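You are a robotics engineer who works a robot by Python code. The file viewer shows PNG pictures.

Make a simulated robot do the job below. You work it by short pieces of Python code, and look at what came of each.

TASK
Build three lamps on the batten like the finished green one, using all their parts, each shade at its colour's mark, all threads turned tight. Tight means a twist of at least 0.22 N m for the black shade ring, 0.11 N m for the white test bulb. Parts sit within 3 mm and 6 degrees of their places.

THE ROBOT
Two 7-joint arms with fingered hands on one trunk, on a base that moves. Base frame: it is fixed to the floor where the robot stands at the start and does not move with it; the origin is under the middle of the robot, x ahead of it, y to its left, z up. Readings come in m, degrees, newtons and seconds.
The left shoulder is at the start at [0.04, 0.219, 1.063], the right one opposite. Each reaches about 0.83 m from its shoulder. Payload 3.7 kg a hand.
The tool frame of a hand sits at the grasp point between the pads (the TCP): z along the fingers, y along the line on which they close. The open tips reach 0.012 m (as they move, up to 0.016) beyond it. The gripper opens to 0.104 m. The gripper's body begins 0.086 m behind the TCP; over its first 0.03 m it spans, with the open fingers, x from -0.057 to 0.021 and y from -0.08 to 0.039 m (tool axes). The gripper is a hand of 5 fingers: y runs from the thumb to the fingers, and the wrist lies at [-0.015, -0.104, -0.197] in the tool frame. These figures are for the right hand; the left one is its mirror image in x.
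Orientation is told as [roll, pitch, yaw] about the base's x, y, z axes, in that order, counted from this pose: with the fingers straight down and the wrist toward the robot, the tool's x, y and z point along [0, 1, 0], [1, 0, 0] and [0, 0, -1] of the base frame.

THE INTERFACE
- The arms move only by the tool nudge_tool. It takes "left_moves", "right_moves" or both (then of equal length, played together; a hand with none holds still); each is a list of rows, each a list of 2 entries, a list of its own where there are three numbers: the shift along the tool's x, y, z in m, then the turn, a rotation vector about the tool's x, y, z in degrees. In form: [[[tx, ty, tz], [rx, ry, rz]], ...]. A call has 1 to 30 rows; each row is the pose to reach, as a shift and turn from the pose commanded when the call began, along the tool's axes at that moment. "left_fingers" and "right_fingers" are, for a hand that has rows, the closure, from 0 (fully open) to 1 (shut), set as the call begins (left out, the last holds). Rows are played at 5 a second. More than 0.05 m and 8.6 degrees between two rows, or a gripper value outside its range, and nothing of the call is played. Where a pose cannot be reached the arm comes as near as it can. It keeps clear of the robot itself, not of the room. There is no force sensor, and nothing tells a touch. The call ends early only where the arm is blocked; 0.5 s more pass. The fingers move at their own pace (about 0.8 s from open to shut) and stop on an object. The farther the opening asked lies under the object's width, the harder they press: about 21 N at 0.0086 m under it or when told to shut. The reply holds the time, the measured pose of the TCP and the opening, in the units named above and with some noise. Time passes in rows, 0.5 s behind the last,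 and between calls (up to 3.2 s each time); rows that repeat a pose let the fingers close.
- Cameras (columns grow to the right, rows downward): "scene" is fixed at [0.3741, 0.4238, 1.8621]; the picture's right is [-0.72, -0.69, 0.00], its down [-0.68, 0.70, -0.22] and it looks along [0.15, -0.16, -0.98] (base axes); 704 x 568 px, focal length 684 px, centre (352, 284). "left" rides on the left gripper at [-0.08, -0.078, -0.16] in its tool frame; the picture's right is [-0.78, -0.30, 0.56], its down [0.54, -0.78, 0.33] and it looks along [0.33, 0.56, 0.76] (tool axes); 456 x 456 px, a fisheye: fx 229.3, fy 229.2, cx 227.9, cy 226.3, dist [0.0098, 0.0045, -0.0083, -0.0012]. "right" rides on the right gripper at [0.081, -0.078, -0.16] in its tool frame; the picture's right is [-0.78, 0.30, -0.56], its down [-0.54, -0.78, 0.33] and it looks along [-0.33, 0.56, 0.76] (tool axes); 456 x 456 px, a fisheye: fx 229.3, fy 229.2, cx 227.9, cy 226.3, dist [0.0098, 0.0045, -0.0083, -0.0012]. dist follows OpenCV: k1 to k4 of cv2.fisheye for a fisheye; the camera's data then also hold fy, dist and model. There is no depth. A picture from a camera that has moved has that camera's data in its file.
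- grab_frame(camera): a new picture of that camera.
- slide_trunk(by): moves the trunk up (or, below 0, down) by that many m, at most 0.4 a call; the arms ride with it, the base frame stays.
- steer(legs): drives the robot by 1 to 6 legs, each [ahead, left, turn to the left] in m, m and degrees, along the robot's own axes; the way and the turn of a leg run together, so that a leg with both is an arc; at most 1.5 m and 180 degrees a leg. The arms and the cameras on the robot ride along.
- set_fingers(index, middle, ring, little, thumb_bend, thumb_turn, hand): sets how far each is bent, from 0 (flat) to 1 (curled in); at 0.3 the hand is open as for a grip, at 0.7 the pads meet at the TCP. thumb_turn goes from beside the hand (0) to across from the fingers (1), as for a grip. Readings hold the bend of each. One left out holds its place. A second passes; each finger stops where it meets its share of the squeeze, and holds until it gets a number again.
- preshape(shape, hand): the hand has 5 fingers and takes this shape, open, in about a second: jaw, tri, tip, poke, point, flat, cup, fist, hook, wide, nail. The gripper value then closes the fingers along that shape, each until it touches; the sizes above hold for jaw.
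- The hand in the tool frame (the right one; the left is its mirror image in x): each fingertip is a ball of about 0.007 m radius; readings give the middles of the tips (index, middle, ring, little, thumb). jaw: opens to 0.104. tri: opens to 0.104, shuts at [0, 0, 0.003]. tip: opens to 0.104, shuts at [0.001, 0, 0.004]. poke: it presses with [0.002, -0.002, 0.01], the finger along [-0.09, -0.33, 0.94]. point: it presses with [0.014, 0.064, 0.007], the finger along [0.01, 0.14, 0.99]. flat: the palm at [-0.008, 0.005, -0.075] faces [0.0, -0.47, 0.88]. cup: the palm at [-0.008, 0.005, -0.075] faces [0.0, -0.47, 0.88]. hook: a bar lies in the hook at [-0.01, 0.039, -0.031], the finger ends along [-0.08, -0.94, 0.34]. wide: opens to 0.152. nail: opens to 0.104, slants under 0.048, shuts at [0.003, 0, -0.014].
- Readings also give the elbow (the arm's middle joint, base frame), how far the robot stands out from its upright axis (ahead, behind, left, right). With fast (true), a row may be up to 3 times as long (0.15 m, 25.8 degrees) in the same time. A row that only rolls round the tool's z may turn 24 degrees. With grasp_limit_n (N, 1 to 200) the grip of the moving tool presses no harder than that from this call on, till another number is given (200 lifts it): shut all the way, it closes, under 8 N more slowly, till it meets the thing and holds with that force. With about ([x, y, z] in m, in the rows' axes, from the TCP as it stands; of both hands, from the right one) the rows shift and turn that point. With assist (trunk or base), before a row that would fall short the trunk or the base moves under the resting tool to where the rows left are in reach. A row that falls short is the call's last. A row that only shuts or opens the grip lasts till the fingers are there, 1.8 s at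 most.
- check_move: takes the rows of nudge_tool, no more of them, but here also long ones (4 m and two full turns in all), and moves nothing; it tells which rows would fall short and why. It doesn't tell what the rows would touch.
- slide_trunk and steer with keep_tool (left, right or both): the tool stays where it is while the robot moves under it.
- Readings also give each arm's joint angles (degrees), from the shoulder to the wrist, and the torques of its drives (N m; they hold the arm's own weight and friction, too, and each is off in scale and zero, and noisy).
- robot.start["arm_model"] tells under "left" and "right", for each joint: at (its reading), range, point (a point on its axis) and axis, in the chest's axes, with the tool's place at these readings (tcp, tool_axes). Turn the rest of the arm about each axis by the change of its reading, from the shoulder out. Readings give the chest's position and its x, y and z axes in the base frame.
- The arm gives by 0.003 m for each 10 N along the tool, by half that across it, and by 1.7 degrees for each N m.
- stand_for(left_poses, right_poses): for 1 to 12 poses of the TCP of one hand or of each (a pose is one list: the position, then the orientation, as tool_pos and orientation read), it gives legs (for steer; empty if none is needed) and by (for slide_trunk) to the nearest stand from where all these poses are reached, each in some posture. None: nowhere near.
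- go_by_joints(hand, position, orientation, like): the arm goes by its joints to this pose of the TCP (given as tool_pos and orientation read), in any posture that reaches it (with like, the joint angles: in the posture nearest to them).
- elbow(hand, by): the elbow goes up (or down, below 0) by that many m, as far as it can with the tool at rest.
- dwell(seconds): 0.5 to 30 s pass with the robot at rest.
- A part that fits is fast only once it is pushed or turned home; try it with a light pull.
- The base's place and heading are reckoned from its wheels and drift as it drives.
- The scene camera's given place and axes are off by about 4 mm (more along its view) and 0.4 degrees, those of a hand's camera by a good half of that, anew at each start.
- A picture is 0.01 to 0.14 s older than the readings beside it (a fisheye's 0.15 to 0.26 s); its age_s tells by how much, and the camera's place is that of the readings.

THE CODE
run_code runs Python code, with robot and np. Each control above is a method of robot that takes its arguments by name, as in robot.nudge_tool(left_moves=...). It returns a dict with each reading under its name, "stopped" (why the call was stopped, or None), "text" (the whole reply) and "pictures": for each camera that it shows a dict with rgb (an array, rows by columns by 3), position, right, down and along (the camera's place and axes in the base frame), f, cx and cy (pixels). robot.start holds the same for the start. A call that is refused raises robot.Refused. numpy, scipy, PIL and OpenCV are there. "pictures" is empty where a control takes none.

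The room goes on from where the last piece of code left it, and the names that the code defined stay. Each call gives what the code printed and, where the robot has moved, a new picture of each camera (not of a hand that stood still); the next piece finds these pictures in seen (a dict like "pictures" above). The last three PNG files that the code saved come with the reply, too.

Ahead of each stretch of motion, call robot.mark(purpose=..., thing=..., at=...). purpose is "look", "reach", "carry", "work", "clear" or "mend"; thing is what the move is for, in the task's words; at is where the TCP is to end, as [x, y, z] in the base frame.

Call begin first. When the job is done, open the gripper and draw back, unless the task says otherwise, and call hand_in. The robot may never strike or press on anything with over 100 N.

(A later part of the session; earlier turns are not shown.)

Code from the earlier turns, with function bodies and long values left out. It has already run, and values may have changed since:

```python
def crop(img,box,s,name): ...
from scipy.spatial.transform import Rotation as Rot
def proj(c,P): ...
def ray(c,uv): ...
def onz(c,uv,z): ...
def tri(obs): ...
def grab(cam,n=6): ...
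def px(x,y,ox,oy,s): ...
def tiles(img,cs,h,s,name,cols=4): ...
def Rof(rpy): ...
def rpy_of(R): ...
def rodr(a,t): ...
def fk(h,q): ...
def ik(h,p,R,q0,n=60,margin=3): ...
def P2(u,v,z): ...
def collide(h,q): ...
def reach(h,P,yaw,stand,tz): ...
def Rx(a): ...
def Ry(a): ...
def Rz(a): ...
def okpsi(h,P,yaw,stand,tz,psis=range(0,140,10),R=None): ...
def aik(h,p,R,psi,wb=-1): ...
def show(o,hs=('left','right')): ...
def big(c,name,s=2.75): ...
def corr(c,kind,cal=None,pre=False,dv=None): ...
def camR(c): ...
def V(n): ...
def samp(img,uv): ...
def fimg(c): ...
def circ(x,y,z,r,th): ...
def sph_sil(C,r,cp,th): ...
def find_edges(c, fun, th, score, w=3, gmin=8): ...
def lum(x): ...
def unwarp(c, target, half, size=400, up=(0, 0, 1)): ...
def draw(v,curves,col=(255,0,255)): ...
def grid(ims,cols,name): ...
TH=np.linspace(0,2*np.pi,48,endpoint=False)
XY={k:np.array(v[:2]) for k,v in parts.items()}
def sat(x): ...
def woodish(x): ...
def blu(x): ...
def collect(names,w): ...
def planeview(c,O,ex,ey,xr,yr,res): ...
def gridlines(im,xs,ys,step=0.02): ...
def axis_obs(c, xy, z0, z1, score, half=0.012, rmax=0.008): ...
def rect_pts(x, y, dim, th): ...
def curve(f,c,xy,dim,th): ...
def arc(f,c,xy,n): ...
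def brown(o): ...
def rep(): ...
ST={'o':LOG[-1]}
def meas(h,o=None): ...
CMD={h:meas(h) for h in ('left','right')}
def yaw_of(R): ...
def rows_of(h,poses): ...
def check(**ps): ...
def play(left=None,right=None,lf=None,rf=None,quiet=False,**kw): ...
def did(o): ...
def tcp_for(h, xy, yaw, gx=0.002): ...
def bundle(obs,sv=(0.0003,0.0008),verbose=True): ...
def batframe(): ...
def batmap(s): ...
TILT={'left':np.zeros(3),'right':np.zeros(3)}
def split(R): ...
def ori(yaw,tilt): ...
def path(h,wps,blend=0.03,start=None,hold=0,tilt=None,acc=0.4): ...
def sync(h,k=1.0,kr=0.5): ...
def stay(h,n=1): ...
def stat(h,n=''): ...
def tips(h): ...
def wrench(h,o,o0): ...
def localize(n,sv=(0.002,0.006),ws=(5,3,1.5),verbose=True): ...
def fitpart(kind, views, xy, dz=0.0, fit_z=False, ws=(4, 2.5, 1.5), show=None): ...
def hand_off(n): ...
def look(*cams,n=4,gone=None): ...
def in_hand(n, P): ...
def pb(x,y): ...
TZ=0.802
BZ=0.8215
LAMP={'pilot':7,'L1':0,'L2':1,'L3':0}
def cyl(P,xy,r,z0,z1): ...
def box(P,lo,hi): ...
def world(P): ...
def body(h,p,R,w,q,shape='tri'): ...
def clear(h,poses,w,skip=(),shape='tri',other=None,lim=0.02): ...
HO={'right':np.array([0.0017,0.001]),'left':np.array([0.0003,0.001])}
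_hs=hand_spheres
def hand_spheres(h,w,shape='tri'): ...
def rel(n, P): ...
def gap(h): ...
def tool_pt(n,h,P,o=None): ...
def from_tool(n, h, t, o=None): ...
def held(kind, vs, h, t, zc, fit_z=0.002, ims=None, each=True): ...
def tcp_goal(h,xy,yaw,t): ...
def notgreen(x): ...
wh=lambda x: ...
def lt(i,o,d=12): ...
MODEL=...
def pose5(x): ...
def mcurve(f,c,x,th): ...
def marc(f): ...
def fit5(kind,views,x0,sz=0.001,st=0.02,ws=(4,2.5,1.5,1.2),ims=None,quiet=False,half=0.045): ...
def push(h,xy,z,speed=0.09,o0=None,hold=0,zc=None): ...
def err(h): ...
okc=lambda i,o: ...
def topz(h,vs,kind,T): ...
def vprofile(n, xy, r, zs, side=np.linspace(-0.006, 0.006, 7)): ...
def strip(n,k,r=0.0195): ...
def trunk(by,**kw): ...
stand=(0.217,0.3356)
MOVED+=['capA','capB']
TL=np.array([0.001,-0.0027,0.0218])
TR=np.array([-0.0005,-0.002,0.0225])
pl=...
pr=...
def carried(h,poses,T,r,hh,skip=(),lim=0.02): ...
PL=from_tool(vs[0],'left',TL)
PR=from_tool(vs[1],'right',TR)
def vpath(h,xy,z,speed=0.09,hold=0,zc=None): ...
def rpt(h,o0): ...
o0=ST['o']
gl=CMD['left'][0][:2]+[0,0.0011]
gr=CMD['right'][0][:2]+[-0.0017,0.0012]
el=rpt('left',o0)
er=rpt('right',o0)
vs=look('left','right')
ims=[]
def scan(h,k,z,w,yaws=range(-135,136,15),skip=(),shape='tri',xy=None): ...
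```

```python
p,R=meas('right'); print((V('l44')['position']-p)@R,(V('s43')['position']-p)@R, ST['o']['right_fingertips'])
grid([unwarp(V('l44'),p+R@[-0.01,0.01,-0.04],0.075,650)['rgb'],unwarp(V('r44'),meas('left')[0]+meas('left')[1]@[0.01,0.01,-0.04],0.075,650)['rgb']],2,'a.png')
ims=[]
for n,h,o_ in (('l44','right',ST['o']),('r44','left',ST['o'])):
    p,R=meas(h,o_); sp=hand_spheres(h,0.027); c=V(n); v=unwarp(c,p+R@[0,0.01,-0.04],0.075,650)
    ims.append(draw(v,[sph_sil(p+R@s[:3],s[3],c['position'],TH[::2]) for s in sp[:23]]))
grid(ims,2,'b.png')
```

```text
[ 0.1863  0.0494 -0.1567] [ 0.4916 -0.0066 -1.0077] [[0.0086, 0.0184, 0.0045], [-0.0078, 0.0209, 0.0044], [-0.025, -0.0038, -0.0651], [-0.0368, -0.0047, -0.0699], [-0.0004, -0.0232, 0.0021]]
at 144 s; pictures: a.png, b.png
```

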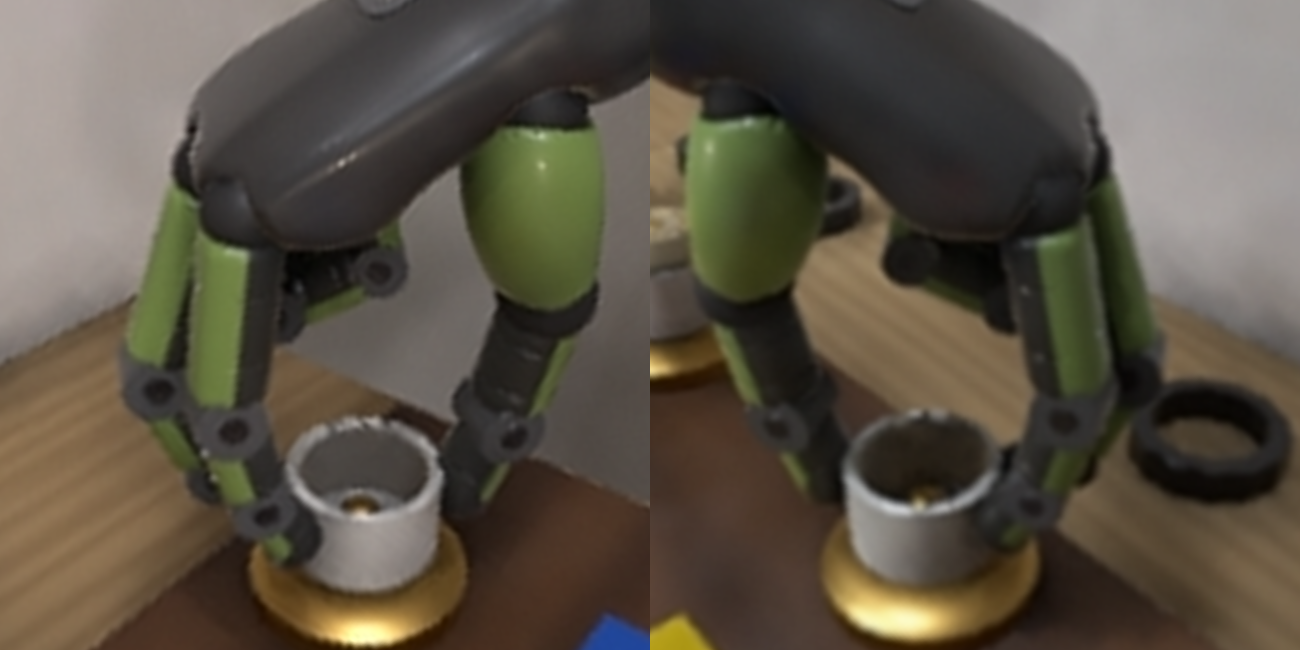

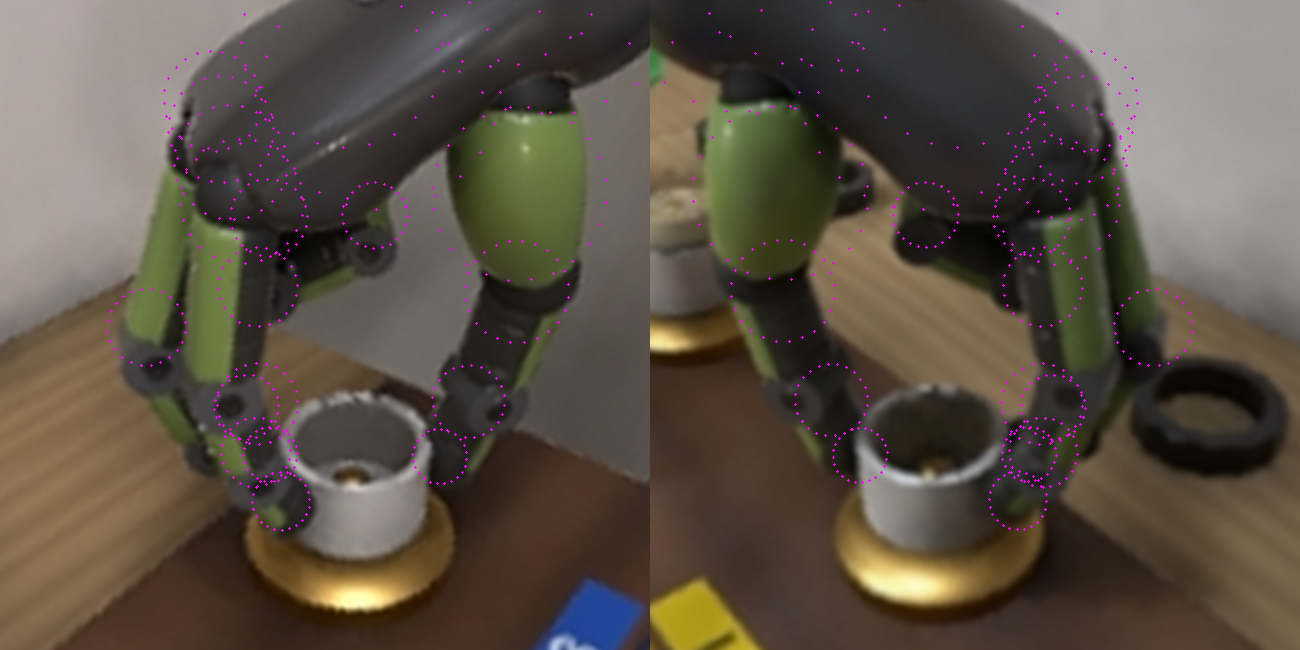

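```python
def hand_spheres(h,w,shape='tri'):
    sp=_hs(h,w,shape); a=w/2+0.008
    if shape=='tri':
        d=0.011-0.07*w
        sp[1,1:]=(a+d,-0.008,0.0075); sp[4,1:]=(a+d+0.002,-0.008,0.0075); sp[2,1:]=(0.028+0.2*w,-0.028,0.008); sp[5,1:]=(0.043+0.21*w,-0.032,0.008); sp[18,1]=-a-d
    return sp
_world=world
def world(P):
    d=_world(P)
    for k in ('bulbA','bulbB','bulbC'):
        if k in d: d[k]=np.minimum(np.linalg.norm(P-np.r_[XY[k],0.860],axis=1)-0.0225,cyl(P,XY[k],0.016,0.80,0.85))
    return d
scan('right','insC',0.834,0.042,yaws=range(-60,151,5))
scan('left','insC',0.834,0.042,yaws=range(-130,0,5))
scan('left','insB',0.834,0.046,yaws=range(-135,-40,10))
```

```text
right insC -60:1(bulbC,4) -55:0(bulbC,5) -50:0(bulbC,5) -45:0(bulbC,10) -40:-2(bulbC,10) -35:-6(bulbC,10) -30:-9(bulbC,10) -25:-12(bulbC,10) -20:-13(bulbC,10) -15:-13(bulbC,10) -10:-11(bulbC,10) -5:-8(bulbC,10) 0:-4(bulbC,10) 5:0(bulbC,10) 10:0(bulbB,10) 15:0(bulbB,10) 20:0(bulbB,10) 25:-2(bulbB,10) 30:-6(bulbB,10) 35:-9(bulbB,10) 40:-12(bulbB,10) 45:-13(bulbB,10) 50:-13(bulbB,10) 55:-11(bulbB,10) 60:-8(bulbB,10) 65:-4(bulbB,10) 70:0(bulbB,10) 75:3(bulbB,10) 80:3(bulbB,10) 85:2(bulbB,10) 90:1(bulbB,10) 95:0(bulbB,10) 100:0(bulbB,10) 105:0(bulbB,10) 110:0(bulbB,9) 115:2(bulbB,9) 120:4(bulbB,9) 125:6(bulbB,9) 130:5(bulbC,9) 135:3(bulbC,9) 140:2(bulbC,8) 145:1(bulbC,8) 150:1(bulbC,8)
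left insC -130:4(bulbB,5) -125:6(bulbB,7) -120:5(bulbC,9) -115:3(bulbC,10) -110:1(bulbC,11) -105:0(bulbC,11) -100:0(bulbC,11) -95:0(bulbC,12) -90:0(bulbC,13) -85:2(bulbC,13) -80:3(bulbC,13) -75:3(bulbC,12) -70:1(bulbC,12) -65:-2(bulbC,11) -60:-6(bulbC,11) -55:-9(bulbC,11) -50:-12(bulbC,10) -45:-13(bulbC,10) -40:-13(bulbC,10) -35:-11(bulbC,9) -30:-8(bulbC,9) -25:-4(bulbC,8) -20:0(bulbC,7) -15:0(bulbC,6) -10:0(bulbC,4)
left insB -135:29(red,13) -125:28(bulbA,14) -115:22(bulbA,13) -105:15(bulbA,13) -95:10(bulbA,12) -85:7(bulbA,12) -75:6(bulbA,11) -65:7(bulbA,11) -55:11(bulbA,11) -45:5(bulbA,11)
at 144 s; pictures: none, as the robot has not moved
```

```python
Rw=Rot.from_rotvec([0,-7,0],degrees=True).as_matrix()@ori(125,[-1.3,0,0]); yr,tr=split(Rw); print(yr,tr)
gl=tcp_goal('left',XY['insB'],-55,[0,0]); gr=XY['insC']-[0.002,0.003]
pL=CMD['left'][0]; pR=CMD['right'][0]
pl=path('left',[(pL[0],pL[1],0.905,-50,0.6,0.03),(0.66,0.27,0.92,-52,1,0.04),(*gl,0.91,-55,1,0.03),(*gl,0.856,-55,0.25)],hold=1)
pr=path('right',[(pR[0],pR[1],0.915,50,0.6,0.03),(0.66,0.112,0.925,85,1,0.04),(*gr,0.915,yr,1,0.025),(*gr,0.856,yr,0.25)],hold=1,tilt=tr)
clear('left',pl,0.052,other=pr); clear('right',pr,0.05,other=pl)
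l2_=path('left',[(*gl,0.833,-55,0.15)],start=pl[-1]); r2_=path('right',[(*gr,0.833,yr,0.15)],start=pr[-1],tilt=tr)
clear('left',pl[-1:]+l2_,0.044,other=r2_); clear('right',pr[-1:]+r2_,0.042,other=l2_)
print(check(left=pl+l2_)[:100]); print(check(right=pr+r2_)[:100])
```

```text
125.06510880471954 [ 2.7194 -5.7315 -0.    ]
left 13 rows; near: {'insB': (18, 11, 19), 'bulbA': (19, 11, 4), 'L2': (5, 0, 19), 'other arm': (16, 11, 6)} ik 0.0 q [49, 15, -83, 114, 28, -70, 40]
right 19 rows; near: {'insC': (16, 17, 3), 'bulbC': (10, 17, 18), 'L3': (6, 0, 3)} ik 0.0 q [49, 62, -68, 106, 103, -74, -92]
left 5 rows; near: {'insB': (8, 3, 19), 'blue': (17, 4, 19), 'bulbA': (12, 4, 20)} ik 0.0 q [45, 16, -83, 112, 25, -68, 37]
right 5 rows; near: {'rack': (18, 4, 19), 'insC': (7, 3, 3), 'red': (11, 4, 0), 'bulbB': (15, 4, 21), 'bulbC': (10, 2, 18)} ik 0.0 q [47, 60, -68, 104, 102, -73, -94]
every row is in reach
left fingertips at the last pose, as now bent (base frame): [[0.553, 0.204, 0.
every row is in reach
right fingertips at the last pose, as now bent (base frame): [[0.552, 0.111, 0
at 144 s; pictures: scene
```

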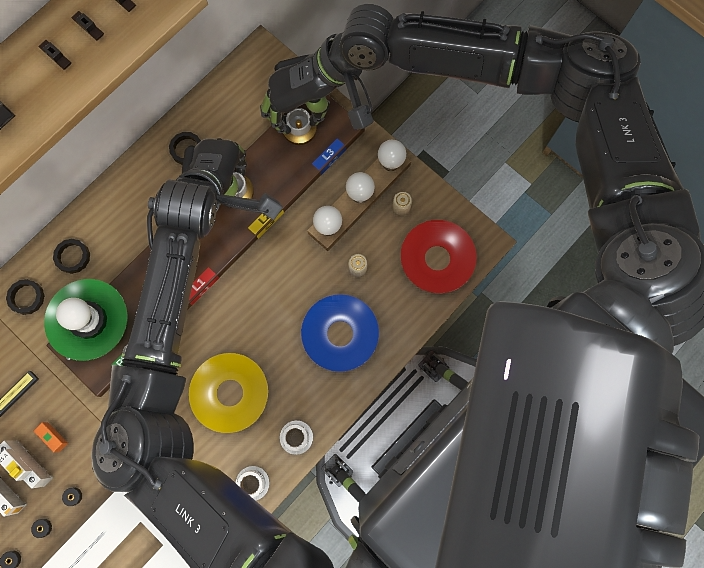

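```python
n=max(len(pl),len(pr)); A=pl+[pl[-1]]*(n-len(pl))+l2_; B=pr+[pr[-1]]*(n-len(pr))+r2_
txt=check(left=A,right=B); print(txt[:160])
if txt.startswith('every row'):
    robot.mark(purpose='clear',thing='white cup',at=[0.775,0.273,0.90])
    o=play(left=stay('left'),right=stay('right'),lf=0.49,rf=0.5,quiet=True); print(tips('left'),tips('right'))
    robot.mark(purpose='reach',thing='cream insert',at=[0.550,0.227,0.834])
    TILT['right']=tr.copy()
    o=play(left=pl,right=pr); print(tips('left'),tips('right'))
    vs=look('left','right','scene'); ims=[]
    xl=fit5('ins',vs[:1],[*XY['insB'],TZ,0,0],sz=0.0002,st=0.002,ims=ims); gl=rel(vs[0],xl[:3]+[0,0,0.03]); print(gl)
    xr=fit5('ins',vs[1:2],[*XY['insC'],TZ,0,0],sz=0.0002,st=0.002,ims=ims); gr=rel(vs[1],xr[:3]+[0,0,0.03]); print(gr)
    for k in ('L2','L3'): fit5('cap',vs[2:],[*XY[k],0.8335,0,0],sz=0.0003,st=0.003,ims=ims)
    grid(ims,2,'a.png')
```

```text
every row is in reach
left fingertips at the last pose, as now bent (base frame): [[0.553, 0.204, 0.83], [0.568, 0.216, 0.831], [0.567, 0.246, 0.899], [0.575, 0
[[-0.0094, 0.0344, 0.0036], [0.0094, 0.0331, 0.0037], [-0.0004, -0.0358, 0.0035]] [[0.0078, 0.0328, 0.0034], [-0.0094, 0.0334, 0.0032], [0.0003, -0.0341, 0.0032]]
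t 149.2 rows 19 left [0.5497, 0.2266, 0.856] yaw -54.9 lean [-1.4  0. ] err [-0.5  0.1  0. ] open 0.0531 q [49, 15, -83, 114, 28, -70, 40] tq [9.41, -1.46, 4.45, 3.83, -0.48, 0.54, -0.02] chest z 1.2127
t 149.2 rows 19 right [0.5693, 0.1019, 0.856] yaw 124.9 lean [ 2.7 -6. ] err [0.3 0.7 0. ] open 0.0519 q [47, 62, -65, 106, 102, -75, -92] tq [9.9, 4.86, 5.13, 2.18, 0.67, 0.22, -0.04] chest z 1.2127
[[-0.0094, 0.0344, 0.0036], [0.0094, 0.0331, 0.0037], [-0.0004, -0.0358, 0.0035]] [[0.0078, 0.0328, 0.0034], [-0.0094, 0.0334, 0.0032], [0.0003, -0.0341, 0.0032]]
l45 pts 116 med 0.09 dv [-0.1 -0.4 -1.5 -2.5  0.  -1.9]
   hand off [-0.9  0.1  1.3]
r45 pts 145 med 0.17 dv [ 4.1 -0.5 -0.1  2.   2.8 -1. ]
   hand off [1.1 2.9 2.7]
ins ['l45'] foot [550.1 227.4 802. ] tilt [0. 0.] sd [0.2 0.2 0.2] [0.1 0.1] pts 93 med 0.47
[0.5511 0.2269 0.8309]
ins ['r45'] foot [570.9 104.9 802. ] tilt [-0.  0.] sd [0.2 0.3 0.2] [0.1 0.1] pts 43 med 0.35
[0.5699 0.1014 0.8289]
cap ['s45'] foot [774.5 276.5 833.5] tilt [-0. -0.] sd [0.3 0.2 0.3] [0.2 0.2] pts 71 med 0.2
cap ['s45'] foot [778.  128.8 833.5] tilt [-0. -0.] sd [0.3 0.3 0.3] [0.2 0.2] pts 72 med 0.22
at 149 s; pictures: scene, right, left, a.png
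```

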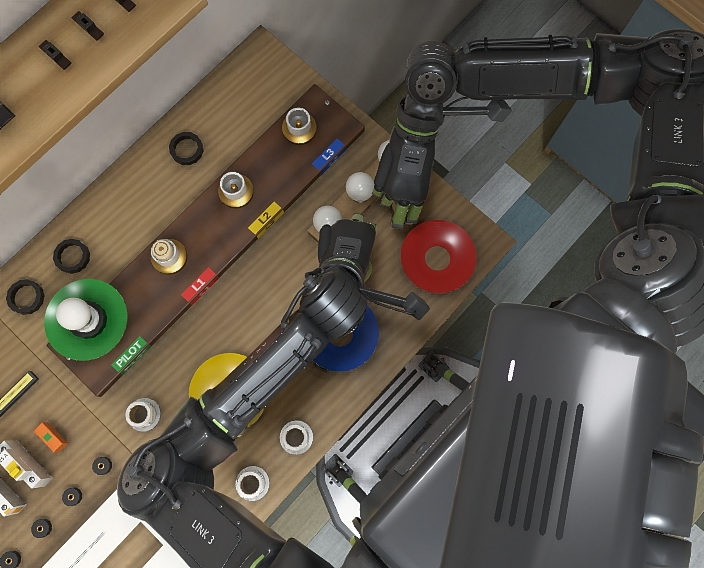

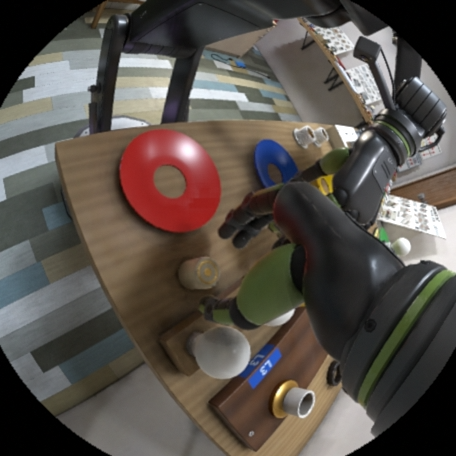

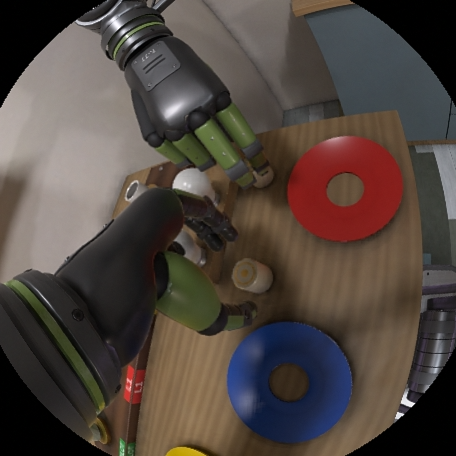

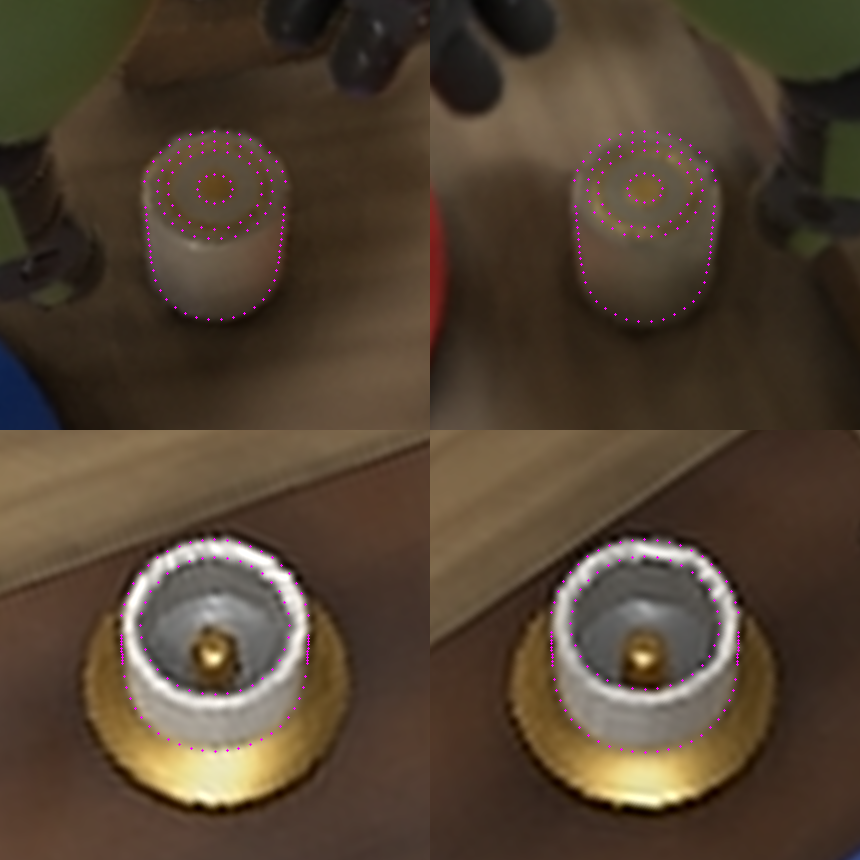

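```python
gl2=gl[:2]-err('left')[:2]*0.7; gr2=gr[:2]-err('right')[:2]*0.7+[-0.0004,0]
o0=ST['o']
o=play(left=path('left',[(*gl2,0.851,-55,0.14,0.003),(*gl2,0.8325,-55,0.14)]),right=path('right',[(*gr2,0.851,yr,0.14,0.003),(*gr2,0.8315,yr,0.14)]),lf=0.57,rf=0.58); rpt('left',o0); rpt('right',o0)
if max(abs(err('left')[2]),abs(err('right')[2]))<0.0028:
    o=play(left=stay('left'),right=stay('right'),lf=1,rf=1,grasp_limit_n=18); print(tips('left'),tips('right'))
    vs=look('left','right'); ims=[]
    xl=fit5('ins',vs[:1],xl,sz=0.0003,st=0.03,ims=ims); TL=tool_pt(vs[0],'left',xl[:3])
    xr=fit5('ins',vs[1:],xr,sz=0.0003,st=0.03,ims=ims); TR=tool_pt(vs[1],'right',xr[:3]); print(TL,TR)
    grid(ims,2,'a.png')
```

```text
t 150.7 rows 5 left [0.5504, 0.2273, 0.8329] yaw -54.9 lean [-1.4  0. ] err [-1.1  0.5  0.4] open 0.0426 q [47, 15, -84, 111, 25, -67, 39] tq [9.32, -2.25, 4.43, 4.01, -0.45, 0.54, 0.0] chest z 1.2128
t 150.7 rows 5 right [0.5687, 0.1016, 0.8318] yaw 124.9 lean [ 2.7 -5.9] err [-0.5  0.7  0.3] open 0.0432 q [47, 61, -68, 103, 102, -72, -95] tq [9.54, 4.95, 5.23, 1.75, 0.54, 0.12, 0.0] chest z 1.2128
  left t 150.7 at [0.5504, 0.2273, 0.8329] err [-1.1  0.5  0.4] lean [-1.4  0. ] F [ 0.5  2.1 -0.4] gap [ 0.0598 -0.0006]
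  right t 150.7 at [0.5687, 0.1016, 0.8318] err [-0.5  0.7  0.3] lean [ 2.7 -5.9] F [-1.2  0.4  1. ] gap [ 0.0583 -0.0002]
t 152.4 rows 1 left [0.5505, 0.2272, 0.8331] yaw -54.9 lean [-1.4  0. ] err [-1.   0.4  0.6] open 0.0214 q [47, 15, -84, 111, 25, -67, 39] tq [9.17, -1.12, 4.34, 4.11, -0.42, 0.55, 0.0] chest z 1.2128
t 152.4 rows 1 right [0.5687, 0.1017, 0.8318] yaw 124.9 lean [ 2.7 -6. ] err [-0.5  0.8  0.3] open 0.0209 q [47, 61, -68, 103, 102, -72, -95] tq [10.08, 4.7, 5.32, 1.91, 0.64, 0.13, -0.01] chest z 1.2128
[[-0.0089, 0.0192, 0.0036], [0.0081, 0.0182, 0.0052], [-0.0008, -0.0194, 0.0027]] [[0.0092, 0.0177, 0.0047], [-0.0083, 0.0184, 0.0044], [0.0001, -0.0197, 0.0033]]
l46 pts 100 med 0.09 dv [ 0.4 -0.9 -1.2 -2.2 -2.1 -0.8]
   hand off [-1.1 -0.6  1. ]
r46 pts 116 med 0.17 dv [ 2.2  0.5  3.3  2.1  1.4 -3.2]
   hand off [ 1.5  3.5 -1.3]
ins ['l46'] foot [548.9 227.7 802. ] tilt [-0.2  1.7] sd [0.4 0.3 0.3] [0.6 0.6] pts 89 med 0.42
ins ['r46'] foot [570.  102.9 802. ] tilt [-2.4  3.3] sd [0.5 0.4 0.3] [0.9 0.9] pts 51 med 0.44
[-0.0004 -0.0017  0.0321] [ 0.0046 -0.001   0.0285]
at 152 s; pictures: scene, right, left, a.png
```

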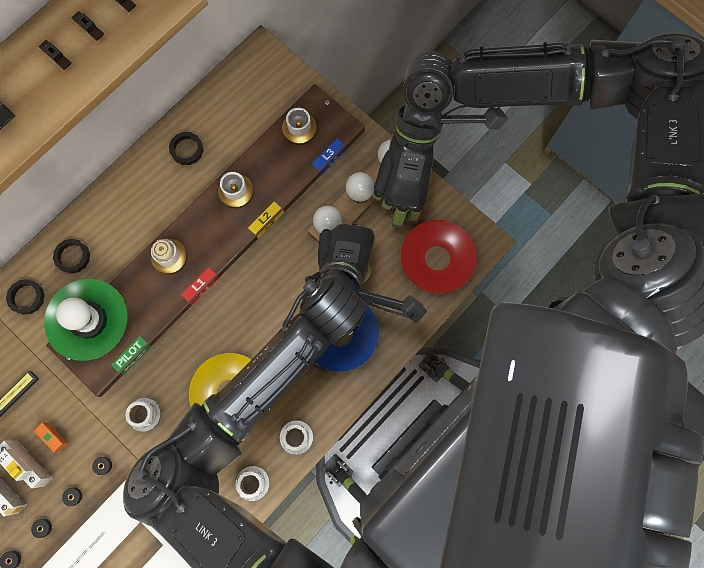

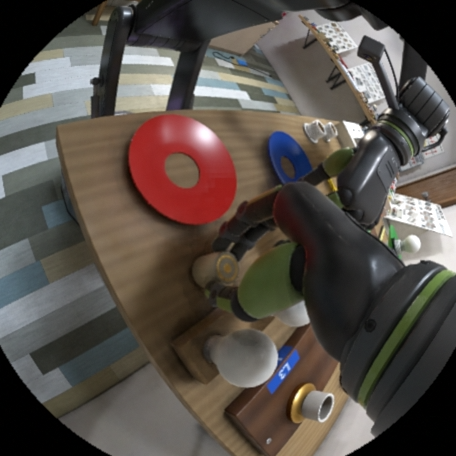

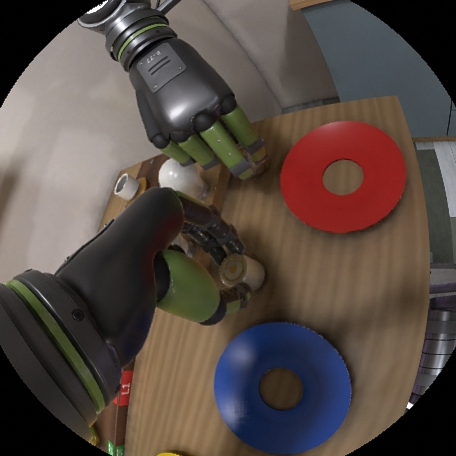

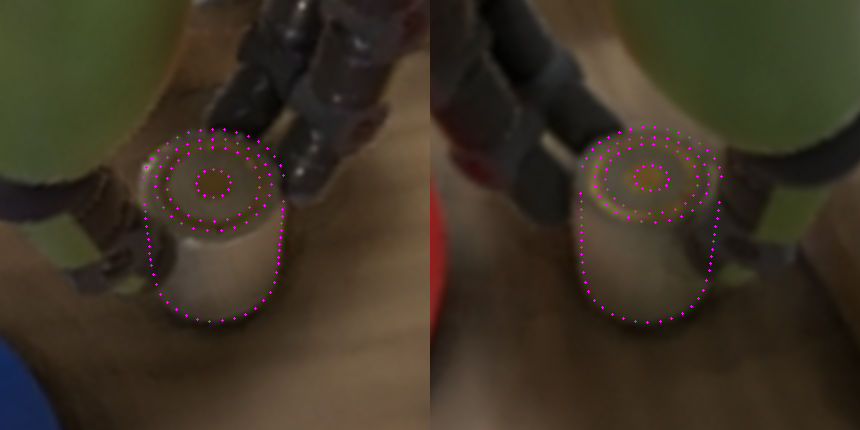

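```python
MOVED+=['insB','insC']
TL=np.array([0,-0.0012,0.0315]); TR=np.array([0.004,-0.0005,0.0292])
def goal(h,xy,yaw,T,tilt=None): return np.asarray(xy)-HO[h]-(ori(yaw,TILT[h] if tilt is None else tilt)@T)[:2]
HO['left']=np.array([0.0,0.0012]); HO['right']=np.array([0.002,0.0015])
pL=CMD['left'][0]; pR=CMD['right'][0]
gl=goal('left',XY['L2'],-50,TL); gr=goal('right',XY['L3'],50,TR)
pl=path('left',[(pL[0],pL[1]+0.004,0.925,-55,0.6,0.03),(0.66,0.275,0.93,-52,1,0.04),(*gl,0.915,-50,1,0.012),(*gl,0.8975,-50,0.12)])
pr=path('right',[(pR[0],pR[1],0.93,yr,0.6,0.03),(0.66,0.11,0.935,90,1,0.04),(*gr,0.915,50,1,0.012),(*gr,0.8955,50,0.12)])
clear('left',pl,0.022,other=pr); carried('left',pl,TL,0.0145,0.033); clear('right',pr,0.022,other=pl); carried('right',pr,TR,0.0145,0.033)
robot.mark(purpose='carry',thing='cream insert',at=[0.775,0.275,0.871])
o=play(left=pl,right=pr); o=did(robot.dwell(seconds=0.5)); stat('left'); stat('right'); print(gap('left'),gap('right'))
vs=look('left','right','scene'); ims=[]
PL=from_tool(vs[0],'left',TL); PR=from_tool(vs[1],'right',TR); print(PL,PR)
xl=fit5('ins',vs[:2],[*PL,0,0],st=0.05,ims=ims); print('L2',XY['L2'])
xr=fit5('ins',vs[:2],[*PR,0,0],st=0.05,ims=ims); print('L3',XY['L3'])
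for k in ('L2','L3'): fit5('caplow',vs[:2],[*XY[k],0.8335,0,0],sz=0.001,st=0.003)
grid(ims,2,'a.png')
```

```text
left 12 rows; near: {'bulbA': (13, 0, 20)} ik 0.0 q [63, 13, -71, 75, 56, -57, 8]
  load near: {'L2': (5, 11)}
right 17 rows; near: {'bulbB': (19, 0, 21), 'bulbC': (16, 0, 18)} ik 0.0 q [61, 46, -67, 86, 74, -55, -16]
  load near: {'L3': (5, 16)}
t 156.3 rows 17 left [0.7744, 0.275, 0.8993] yaw -50.2 lean [-1.4 -0. ] err [-1.2  0.5  1.8] open 0.0213 q [63, 13, -71, 76, 56, -57, 8] tq [13.84, -0.04, 5.0, 2.91, -0.01, 0.78, -0.02] chest z 1.2132
t 156.3 rows 17 right [0.7786, 0.1273, 0.895] yaw 49.8 lean [ 2.4 -5.6] err [-0.   0.1 -0.5] open 0.0207 q [60, 47, -66, 88, 73, -55, -16] tq [15.2, 2.87, 7.12, 1.74, 0.2, 0.8, -0.05] chest z 1.2132
t 156.8 rows  left [0.7744, 0.2751, 0.8993] yaw -50.2 lean [-1.4 -0. ] err [-1.2  0.6  1.8] open 0.0213 q [63, 13, -71, 76, 56, -57, 8] tq [13.74, -0.09, 5.11, 3.16, -0.02, 0.77, -0.01] chest z 1.2132
t 156.8 rows  right [0.7787, 0.1272, 0.8953] yaw 49.8 lean [ 2.4 -5.6] err [ 0.1  0.  -0.2] open 0.0207 q [60, 47, -66, 88, 73, -55, -16] tq [14.85, 3.03, 6.45, 2.24, 0.1, 0.8, 0.05] chest z 1.2132
(np.float64(0.0373), np.float64(-0.0007500000000000007)) (np.float64(0.0363), np.float64(-0.0015499999999999993))
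l47 pts 120 med 0.21 dv [ 0.1  0.1 -0.5 -0.3  2.8 -0.1]
   hand off [-0.4  0.2  0.2]
r47 pts 153 med 0.14 dv [ 0.7 -2.3  0.8 -0.8 -1.8  1.2]
   hand off [1.3 2.2 0.5]
[0.7732 0.2755 0.8677] [0.7776 0.1288 0.8661]
ins ['l47', 'r47'] foot [773.3 276.5 868. ] tilt [0.6 2.4] sd [0.3 0.3 0.3] [0.6 0.5] pts 158 med 0.32
L2 [0.7753 0.276 ]
ins ['l47', 'r47'] foot [777.1 129.2 866.6] tilt [0.4 4.9] sd [0.3 0.3 0.3] [0.5 0.5] pts 175 med 0.34
L3 [0.7786 0.1279]
caplow ['l47', 'r47'] foot [775.2 277.3 832.6] tilt [ 0. -0.] sd [0.2 0.2 0.4] [0.2 0.2] pts 83 med 0.2
caplow ['l47', 'r47'] foot [778.6 128.5 833.1] tilt [-0. -0.] sd [0.2 0.2 0.4] [0.2 0.2] pts 97 med 0.27
at 157 s; pictures: scene, right, left, a.png
```

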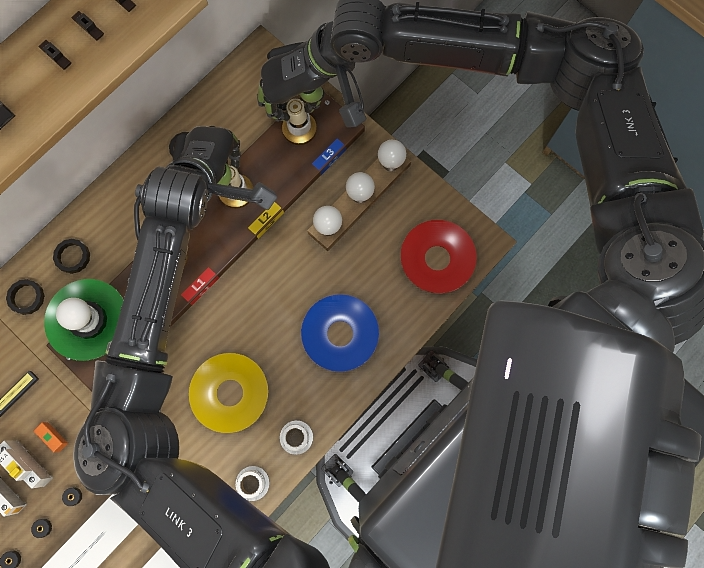

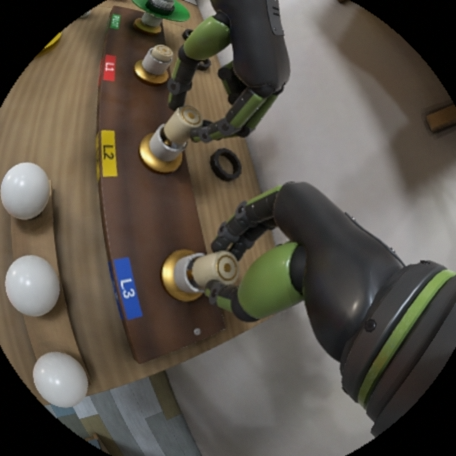

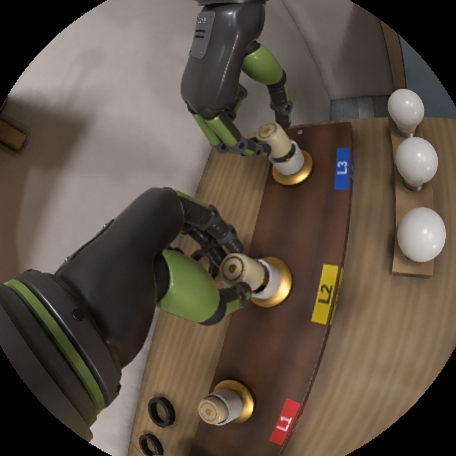

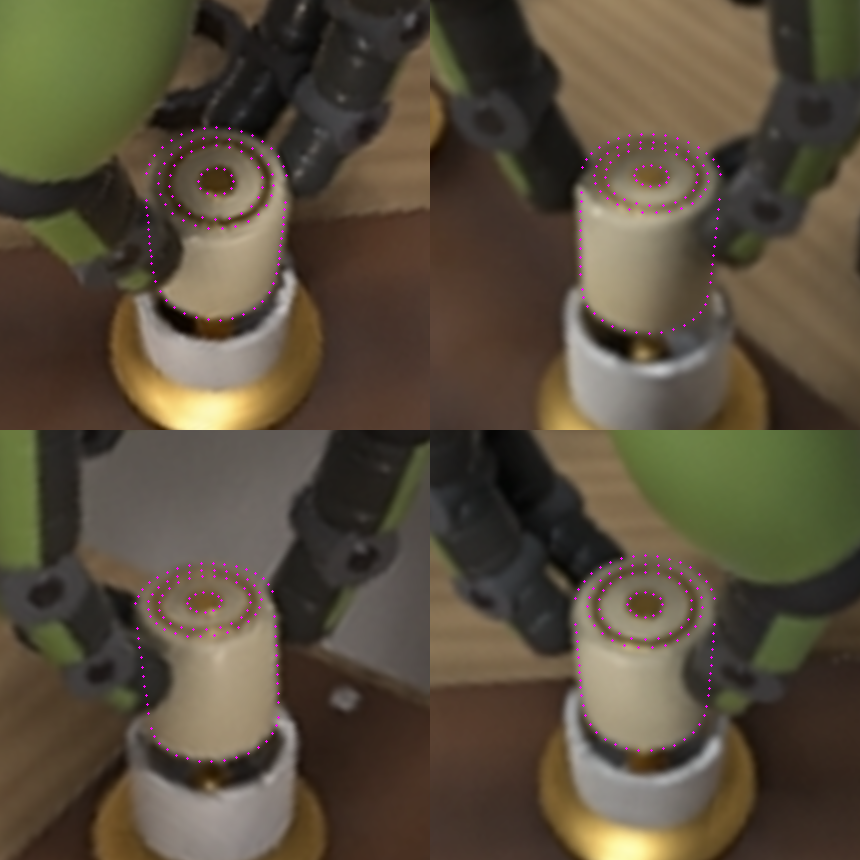

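```python
def upright(h,foot,tilt_deg,shift):
    # new TCP xy, yaw and lean that stand the held part upright with its foot shifted
    p,R=CMD[h]; Q=Rot.from_rotvec([-tilt_deg[0],-tilt_deg[1],0],degrees=True).as_matrix(); arm=meas(h)[0]+np.r_[HO[h],0]-foot
    p2=p+(Q@arm-arm)+np.r_[shift,0]; y,t=split(Q@R); TILT[h]=t; return p2,y
def down(h,p2,y,z,first=0.003,speed=0.09,hold=0):
    a=path(h,[(p2[0],p2[1],p2[2]-first,y,0.06)],acc=0.2); a=a if len(a)>1 else [(0.5*(CMD[h][0]+a[0][0]),a[0][1])]+a
    return a+path(h,[(p2[0],p2[1],z,y,speed)],start=a[-1],hold=hold,acc=2)
o0=ST['o']
p2l,yl=upright('left',xl[:3],(0.4,1.5),(0.0014,0.0001)); p2r,yr=upright('right',xr[:3],(0.3,4.0),(0.0011,-0.0008)); print(p2l,yl,TILT['left'],p2r,yr,TILT['right'])
o=play(left=down('left',p2l,yl,0.880),right=down('right',p2r,yr,0.880),quiet=True); el=rpt('left',o0); er=rpt('right',o0)
if el<0.0035 and er<0.002:
    o=play(left=vpath('left',p2l[:2],0.8695,hold=1),right=vpath('right',p2r[:2],0.8695,hold=1),quiet=True); rpt('left',o0); rpt('right',o0)
vs=look('left','right'); ims=[]
for k in ('L2','L3'):
    for n in vs: ims.append(unwarp(V(n),np.r_[XY[k],0.86],0.04,400)['rgb'])
grid(ims,2,'a.png')
```

```text
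[0.7762 0.2748 0.8975] -50.01012119665392 [-2.5705  0.8922 -0.    ] [0.7777 0.1265 0.8957] 49.80514027981831 [ 0.3642 -8.9863  0.    ]
  left t 158.5 at [0.7752, 0.2761, 0.8792] err [-1.   1.3 -0.8] lean [-2.5  0.9] F [ 1.9 -1.3 -0.5] gap [ 0.0369 -0.0006]
  right t 158.5 at [0.7773, 0.1281, 0.8813] err [-0.4  1.6  1.3] lean [ 0.3 -9.2] F [-0.6  0.9 -0.2] gap [ 0.0368 -0.0016]
  left t 159.6 at [0.7753, 0.275, 0.8706] err [-0.9  0.2  1.1] lean [-2.5  0.9] F [-1.5  2.5  0.5] gap [ 0.0364 -0.0009]
  right t 159.6 at [0.7771, 0.1283, 0.8708] err [-0.6  1.8  1.3] lean [ 0.2 -9.2] F [-0.3  2.1  5. ] gap [ 0.0368 -0.0016]
l48 pts 131 med 0.23 dv [ 0.1 -0.2 -1.3 -1.1  3.7 -2. ]
   hand off [-0.9  0.1  1. ]
r48 pts 124 med 0.14 dv [ 1.7 -1.7  1.   0.2 -0.3  0.2]
   hand off [2.  1.4 0.8]
at 160 s; pictures: scene, right, left, a.png
```

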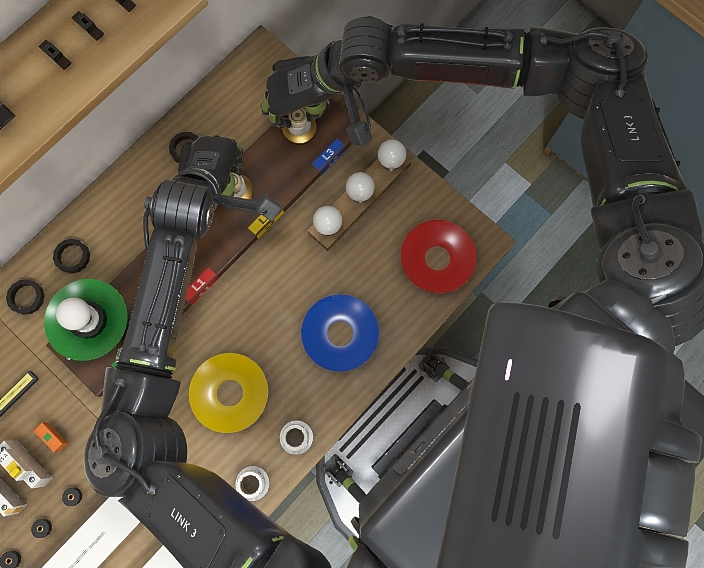

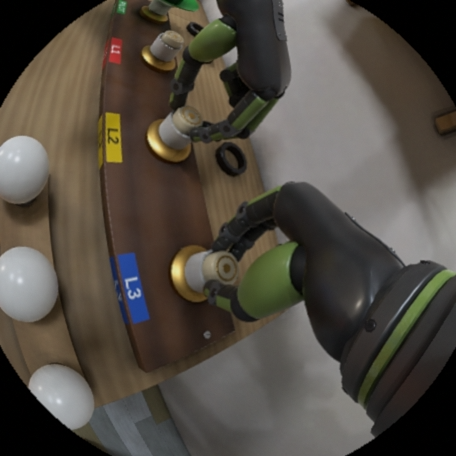

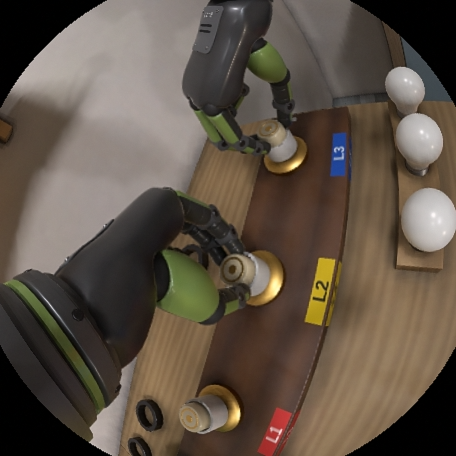

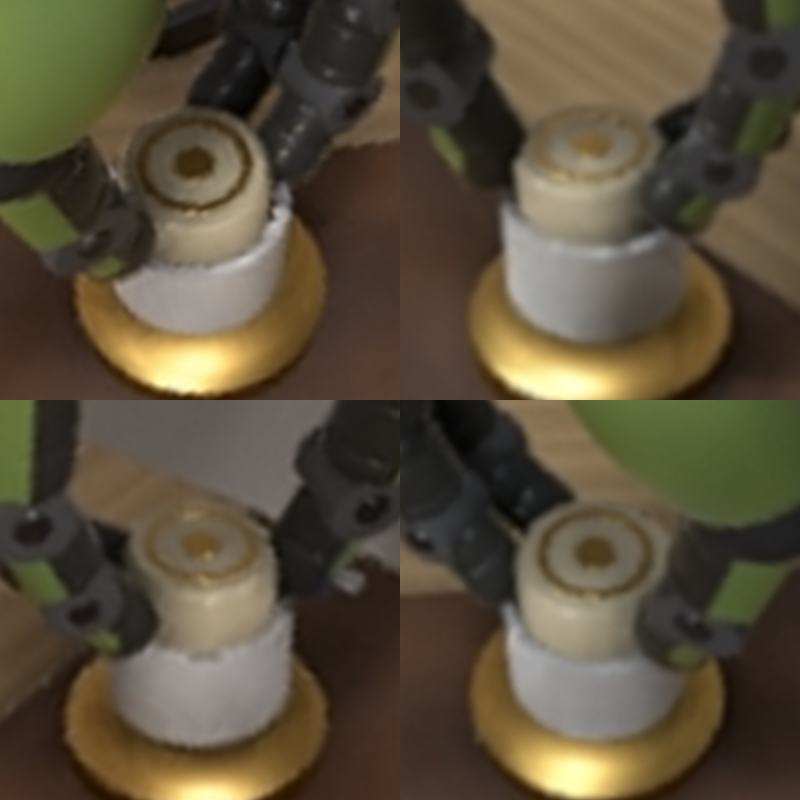

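```python
LAMP['L2']=3; LAMP['L3']=3
robot.mark(purpose='work',thing='cream insert',at=[0.775,0.275,0.88])
o=play(left=stay('left'),right=stay('right'),lf=0.6,rf=0.6,quiet=True)
TILT['left']=np.array([-1.3,0,0]); TILT['right']=np.array([-1.3,0,0])
gl=goal('left',XY['L2'],-50,np.array([0,0.001,0.01]))-[0.0005,0]; gr=goal('right',XY['L3'],50,np.array([0,0.001,0.01]))-[0.0005,0]
o=play(left=path('left',[(*gl,0.889,-50,0.16)]),right=path('right',[(*gr,0.889,50,0.16)]),quiet=True)
vs=look('left','right')
for k in ('L2','L3'): fit5('instop',vs,[*XY[k],0.839,0,0],sz=0.003,st=0.005)
o0=play(left=stay('left'),right=stay('right'),lf=0.93,rf=0.93); print(tips('left'),tips('right'))
o=play(left=vpath('left',gl,0.856,0.14,hold=1),right=vpath('right',gr,0.856,0.14,hold=1)); rpt('left',o0); rpt('right',o0)
```

```text
l49 pts 130 med 0.2 dv [ 0.6  0.9  0.7 -0.1  5.  -1.8]
   hand off [-0.1  0.5 -1.1]
r49 pts 194 med 0.14 dv [-1.3 -1.7  3.1 -0.1 -2.5 -0.1]
   hand off [ 1.1  2.6 -2.4]
instop ['l49', 'r49'] foot [775.4 276.6 839.3] tilt [-0.1  0.1] sd [0.3 0.2 0.3] [0.3 0.3] pts 105 med 0.21
instop ['l49', 'r49'] foot [779.4 128.5 838.5] tilt [0.  0.1] sd [0.3 0.2 0.3] [0.3 0.3] pts 135 med 0.3
t 163.8 rows 1 left [0.7732, 0.2764, 0.8895] yaw -50.2 lean [-1.6 -0. ] err [-0.8  0.6  0.5] open 0.0064 q [62, 13, -71, 76, 55, -56, 8] tq [13.52, -0.32, 4.89, 3.04, -0.02, 0.73, 0.0] chest z 1.2132
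t 163.8 rows 1 right [0.7762, 0.1267, 0.8889] yaw 50.1 lean [-1.5 -0.1] err [ 0.9  1.2 -0.1] open 0.0057 q [57, 48, -64, 85, 82, -52, -23] tq [14.06, 2.58, 6.26, 2.13, 0.19, 0.89, 0.0] chest z 1.2132
[[-0.0082, 0.0101, 0.0038], [0.0087, 0.0102, 0.0042], [-0.0005, -0.0111, 0.0026]] [[0.0095, 0.0113, 0.004], [-0.0092, 0.0096, 0.0036], [0.0003, -0.0106, 0.0033]]
t 165.7 rows 7 left [0.7749, 0.2745, 0.881] yaw -50.1 lean [-3.3  0.2] err [ 0.9 -1.3 25. ] open 0.0072 q [61, 12, -70, 73, 55, -53, 6] tq [-0.08, 2.02, -3.03, -2.11, 0.53, -3.29, -0.33] chest z 1.2132
t 165.7 rows 7 right [0.7763, 0.1299, 0.8804] yaw 49.9 lean [-2.8 -0.8] err [ 1.   4.4 24.4] open 0.0101 q [56, 46, -63, 82, 82, -50, -25] tq [-1.49, 1.6, -5.39, -2.73, -1.45, -2.05, -0.31] chest z 1.2132
  left t 165.7 at [0.7749, 0.2745, 0.881] err [ 0.9 -1.3 25. ] lean [-3.3  0.2] F [-1.7  1.4 22.7] gap [ 0.021  -0.0016]
  right t 165.7 at [0.7763, 0.1299, 0.8804] err [ 1.   4.4 24.4] lean [-2.8 -0.8] F [-4.4 -2.1 31.3] gap [ 0.0219 -0.0023]
at 166 s; pictures: scene, right, left
```

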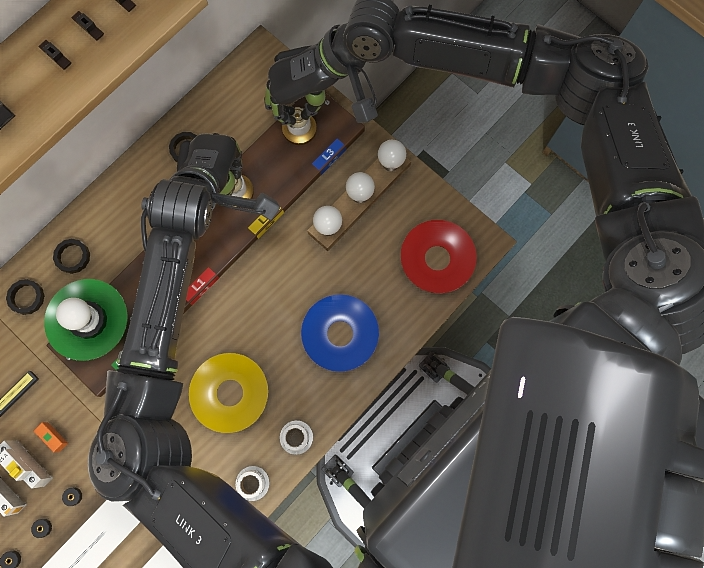

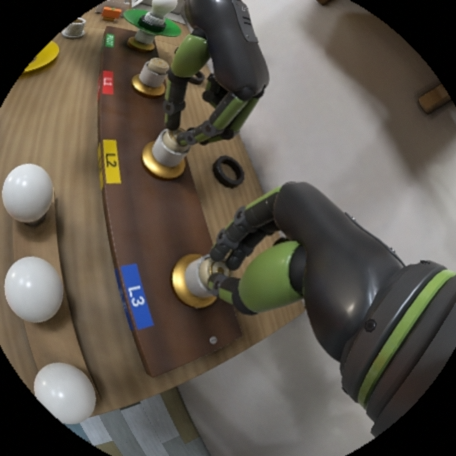

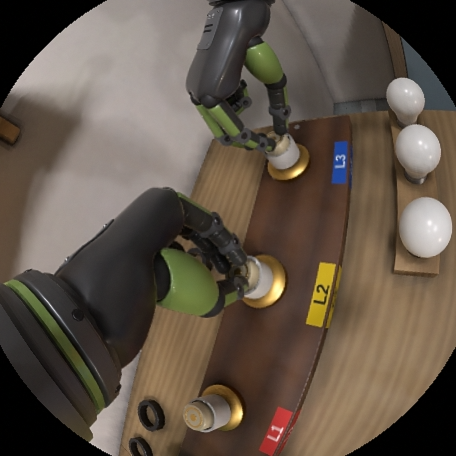

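```python
old=vs; vs=look('left','right',n=6)
MODEL['insdot']=[MODEL['ins'][3]]
for k in ('L2','L3'):
    for w_ in (old,vs):
        try: fit5('insdot',w_,[*XY[k],0.838,0,0],sz=0.003,st=0.001)
        except Exception as e: print(e)
grid([strip(n,k,0.0143) for k,n in (('L2',old[1]),('L2',vs[1]),('L3',old[0]),('L3',vs[0]),('L1',old[1]),('L1',vs[1]))],6,'a.png')
ims=[]
for k,i in (('L2',0),('L3',1)):
    for w_ in (old,vs): ims.append(draw(unwarp(V(w_[i]),np.r_[XY[k],0.865],0.03,330),[circ(*XY[k],0.872,0.0035,TH[::4])]))
grid(ims,4,'b.png')
```

```text
l50 pts 124 med 0.23 dv [-0.7 -0.   0.1 -0.4  3.8 -1.3]
   hand off [0.6 0.2 0.3]
r50 pts 172 med 0.14 dv [ 0.2 -2.4  1.1  1.8 -0.2  1.9]
   hand off [1.  2.5 0.2]
insdot ['l49', 'r49'] foot [775.3 276.2 839.8] tilt [-0. -0.] sd [0.4 0.4 0.6] [0.1 0.1] pts 24 med 0.15
need at least one array to concatenate
insdot ['l49', 'r49'] foot [779.2 128.7 839.4] tilt [0. 0.] sd [0.4 0.3 0.6] [0.1 0.1] pts 24 med 0.15
insdot ['l50', 'r50'] foot [778.8 128.9 838.9] tilt [0. 0.] sd [0.5 0.3 0.6] [0.1 0.1] pts 21 med 0.12
at 166 s; pictures: a.png, b.png
```

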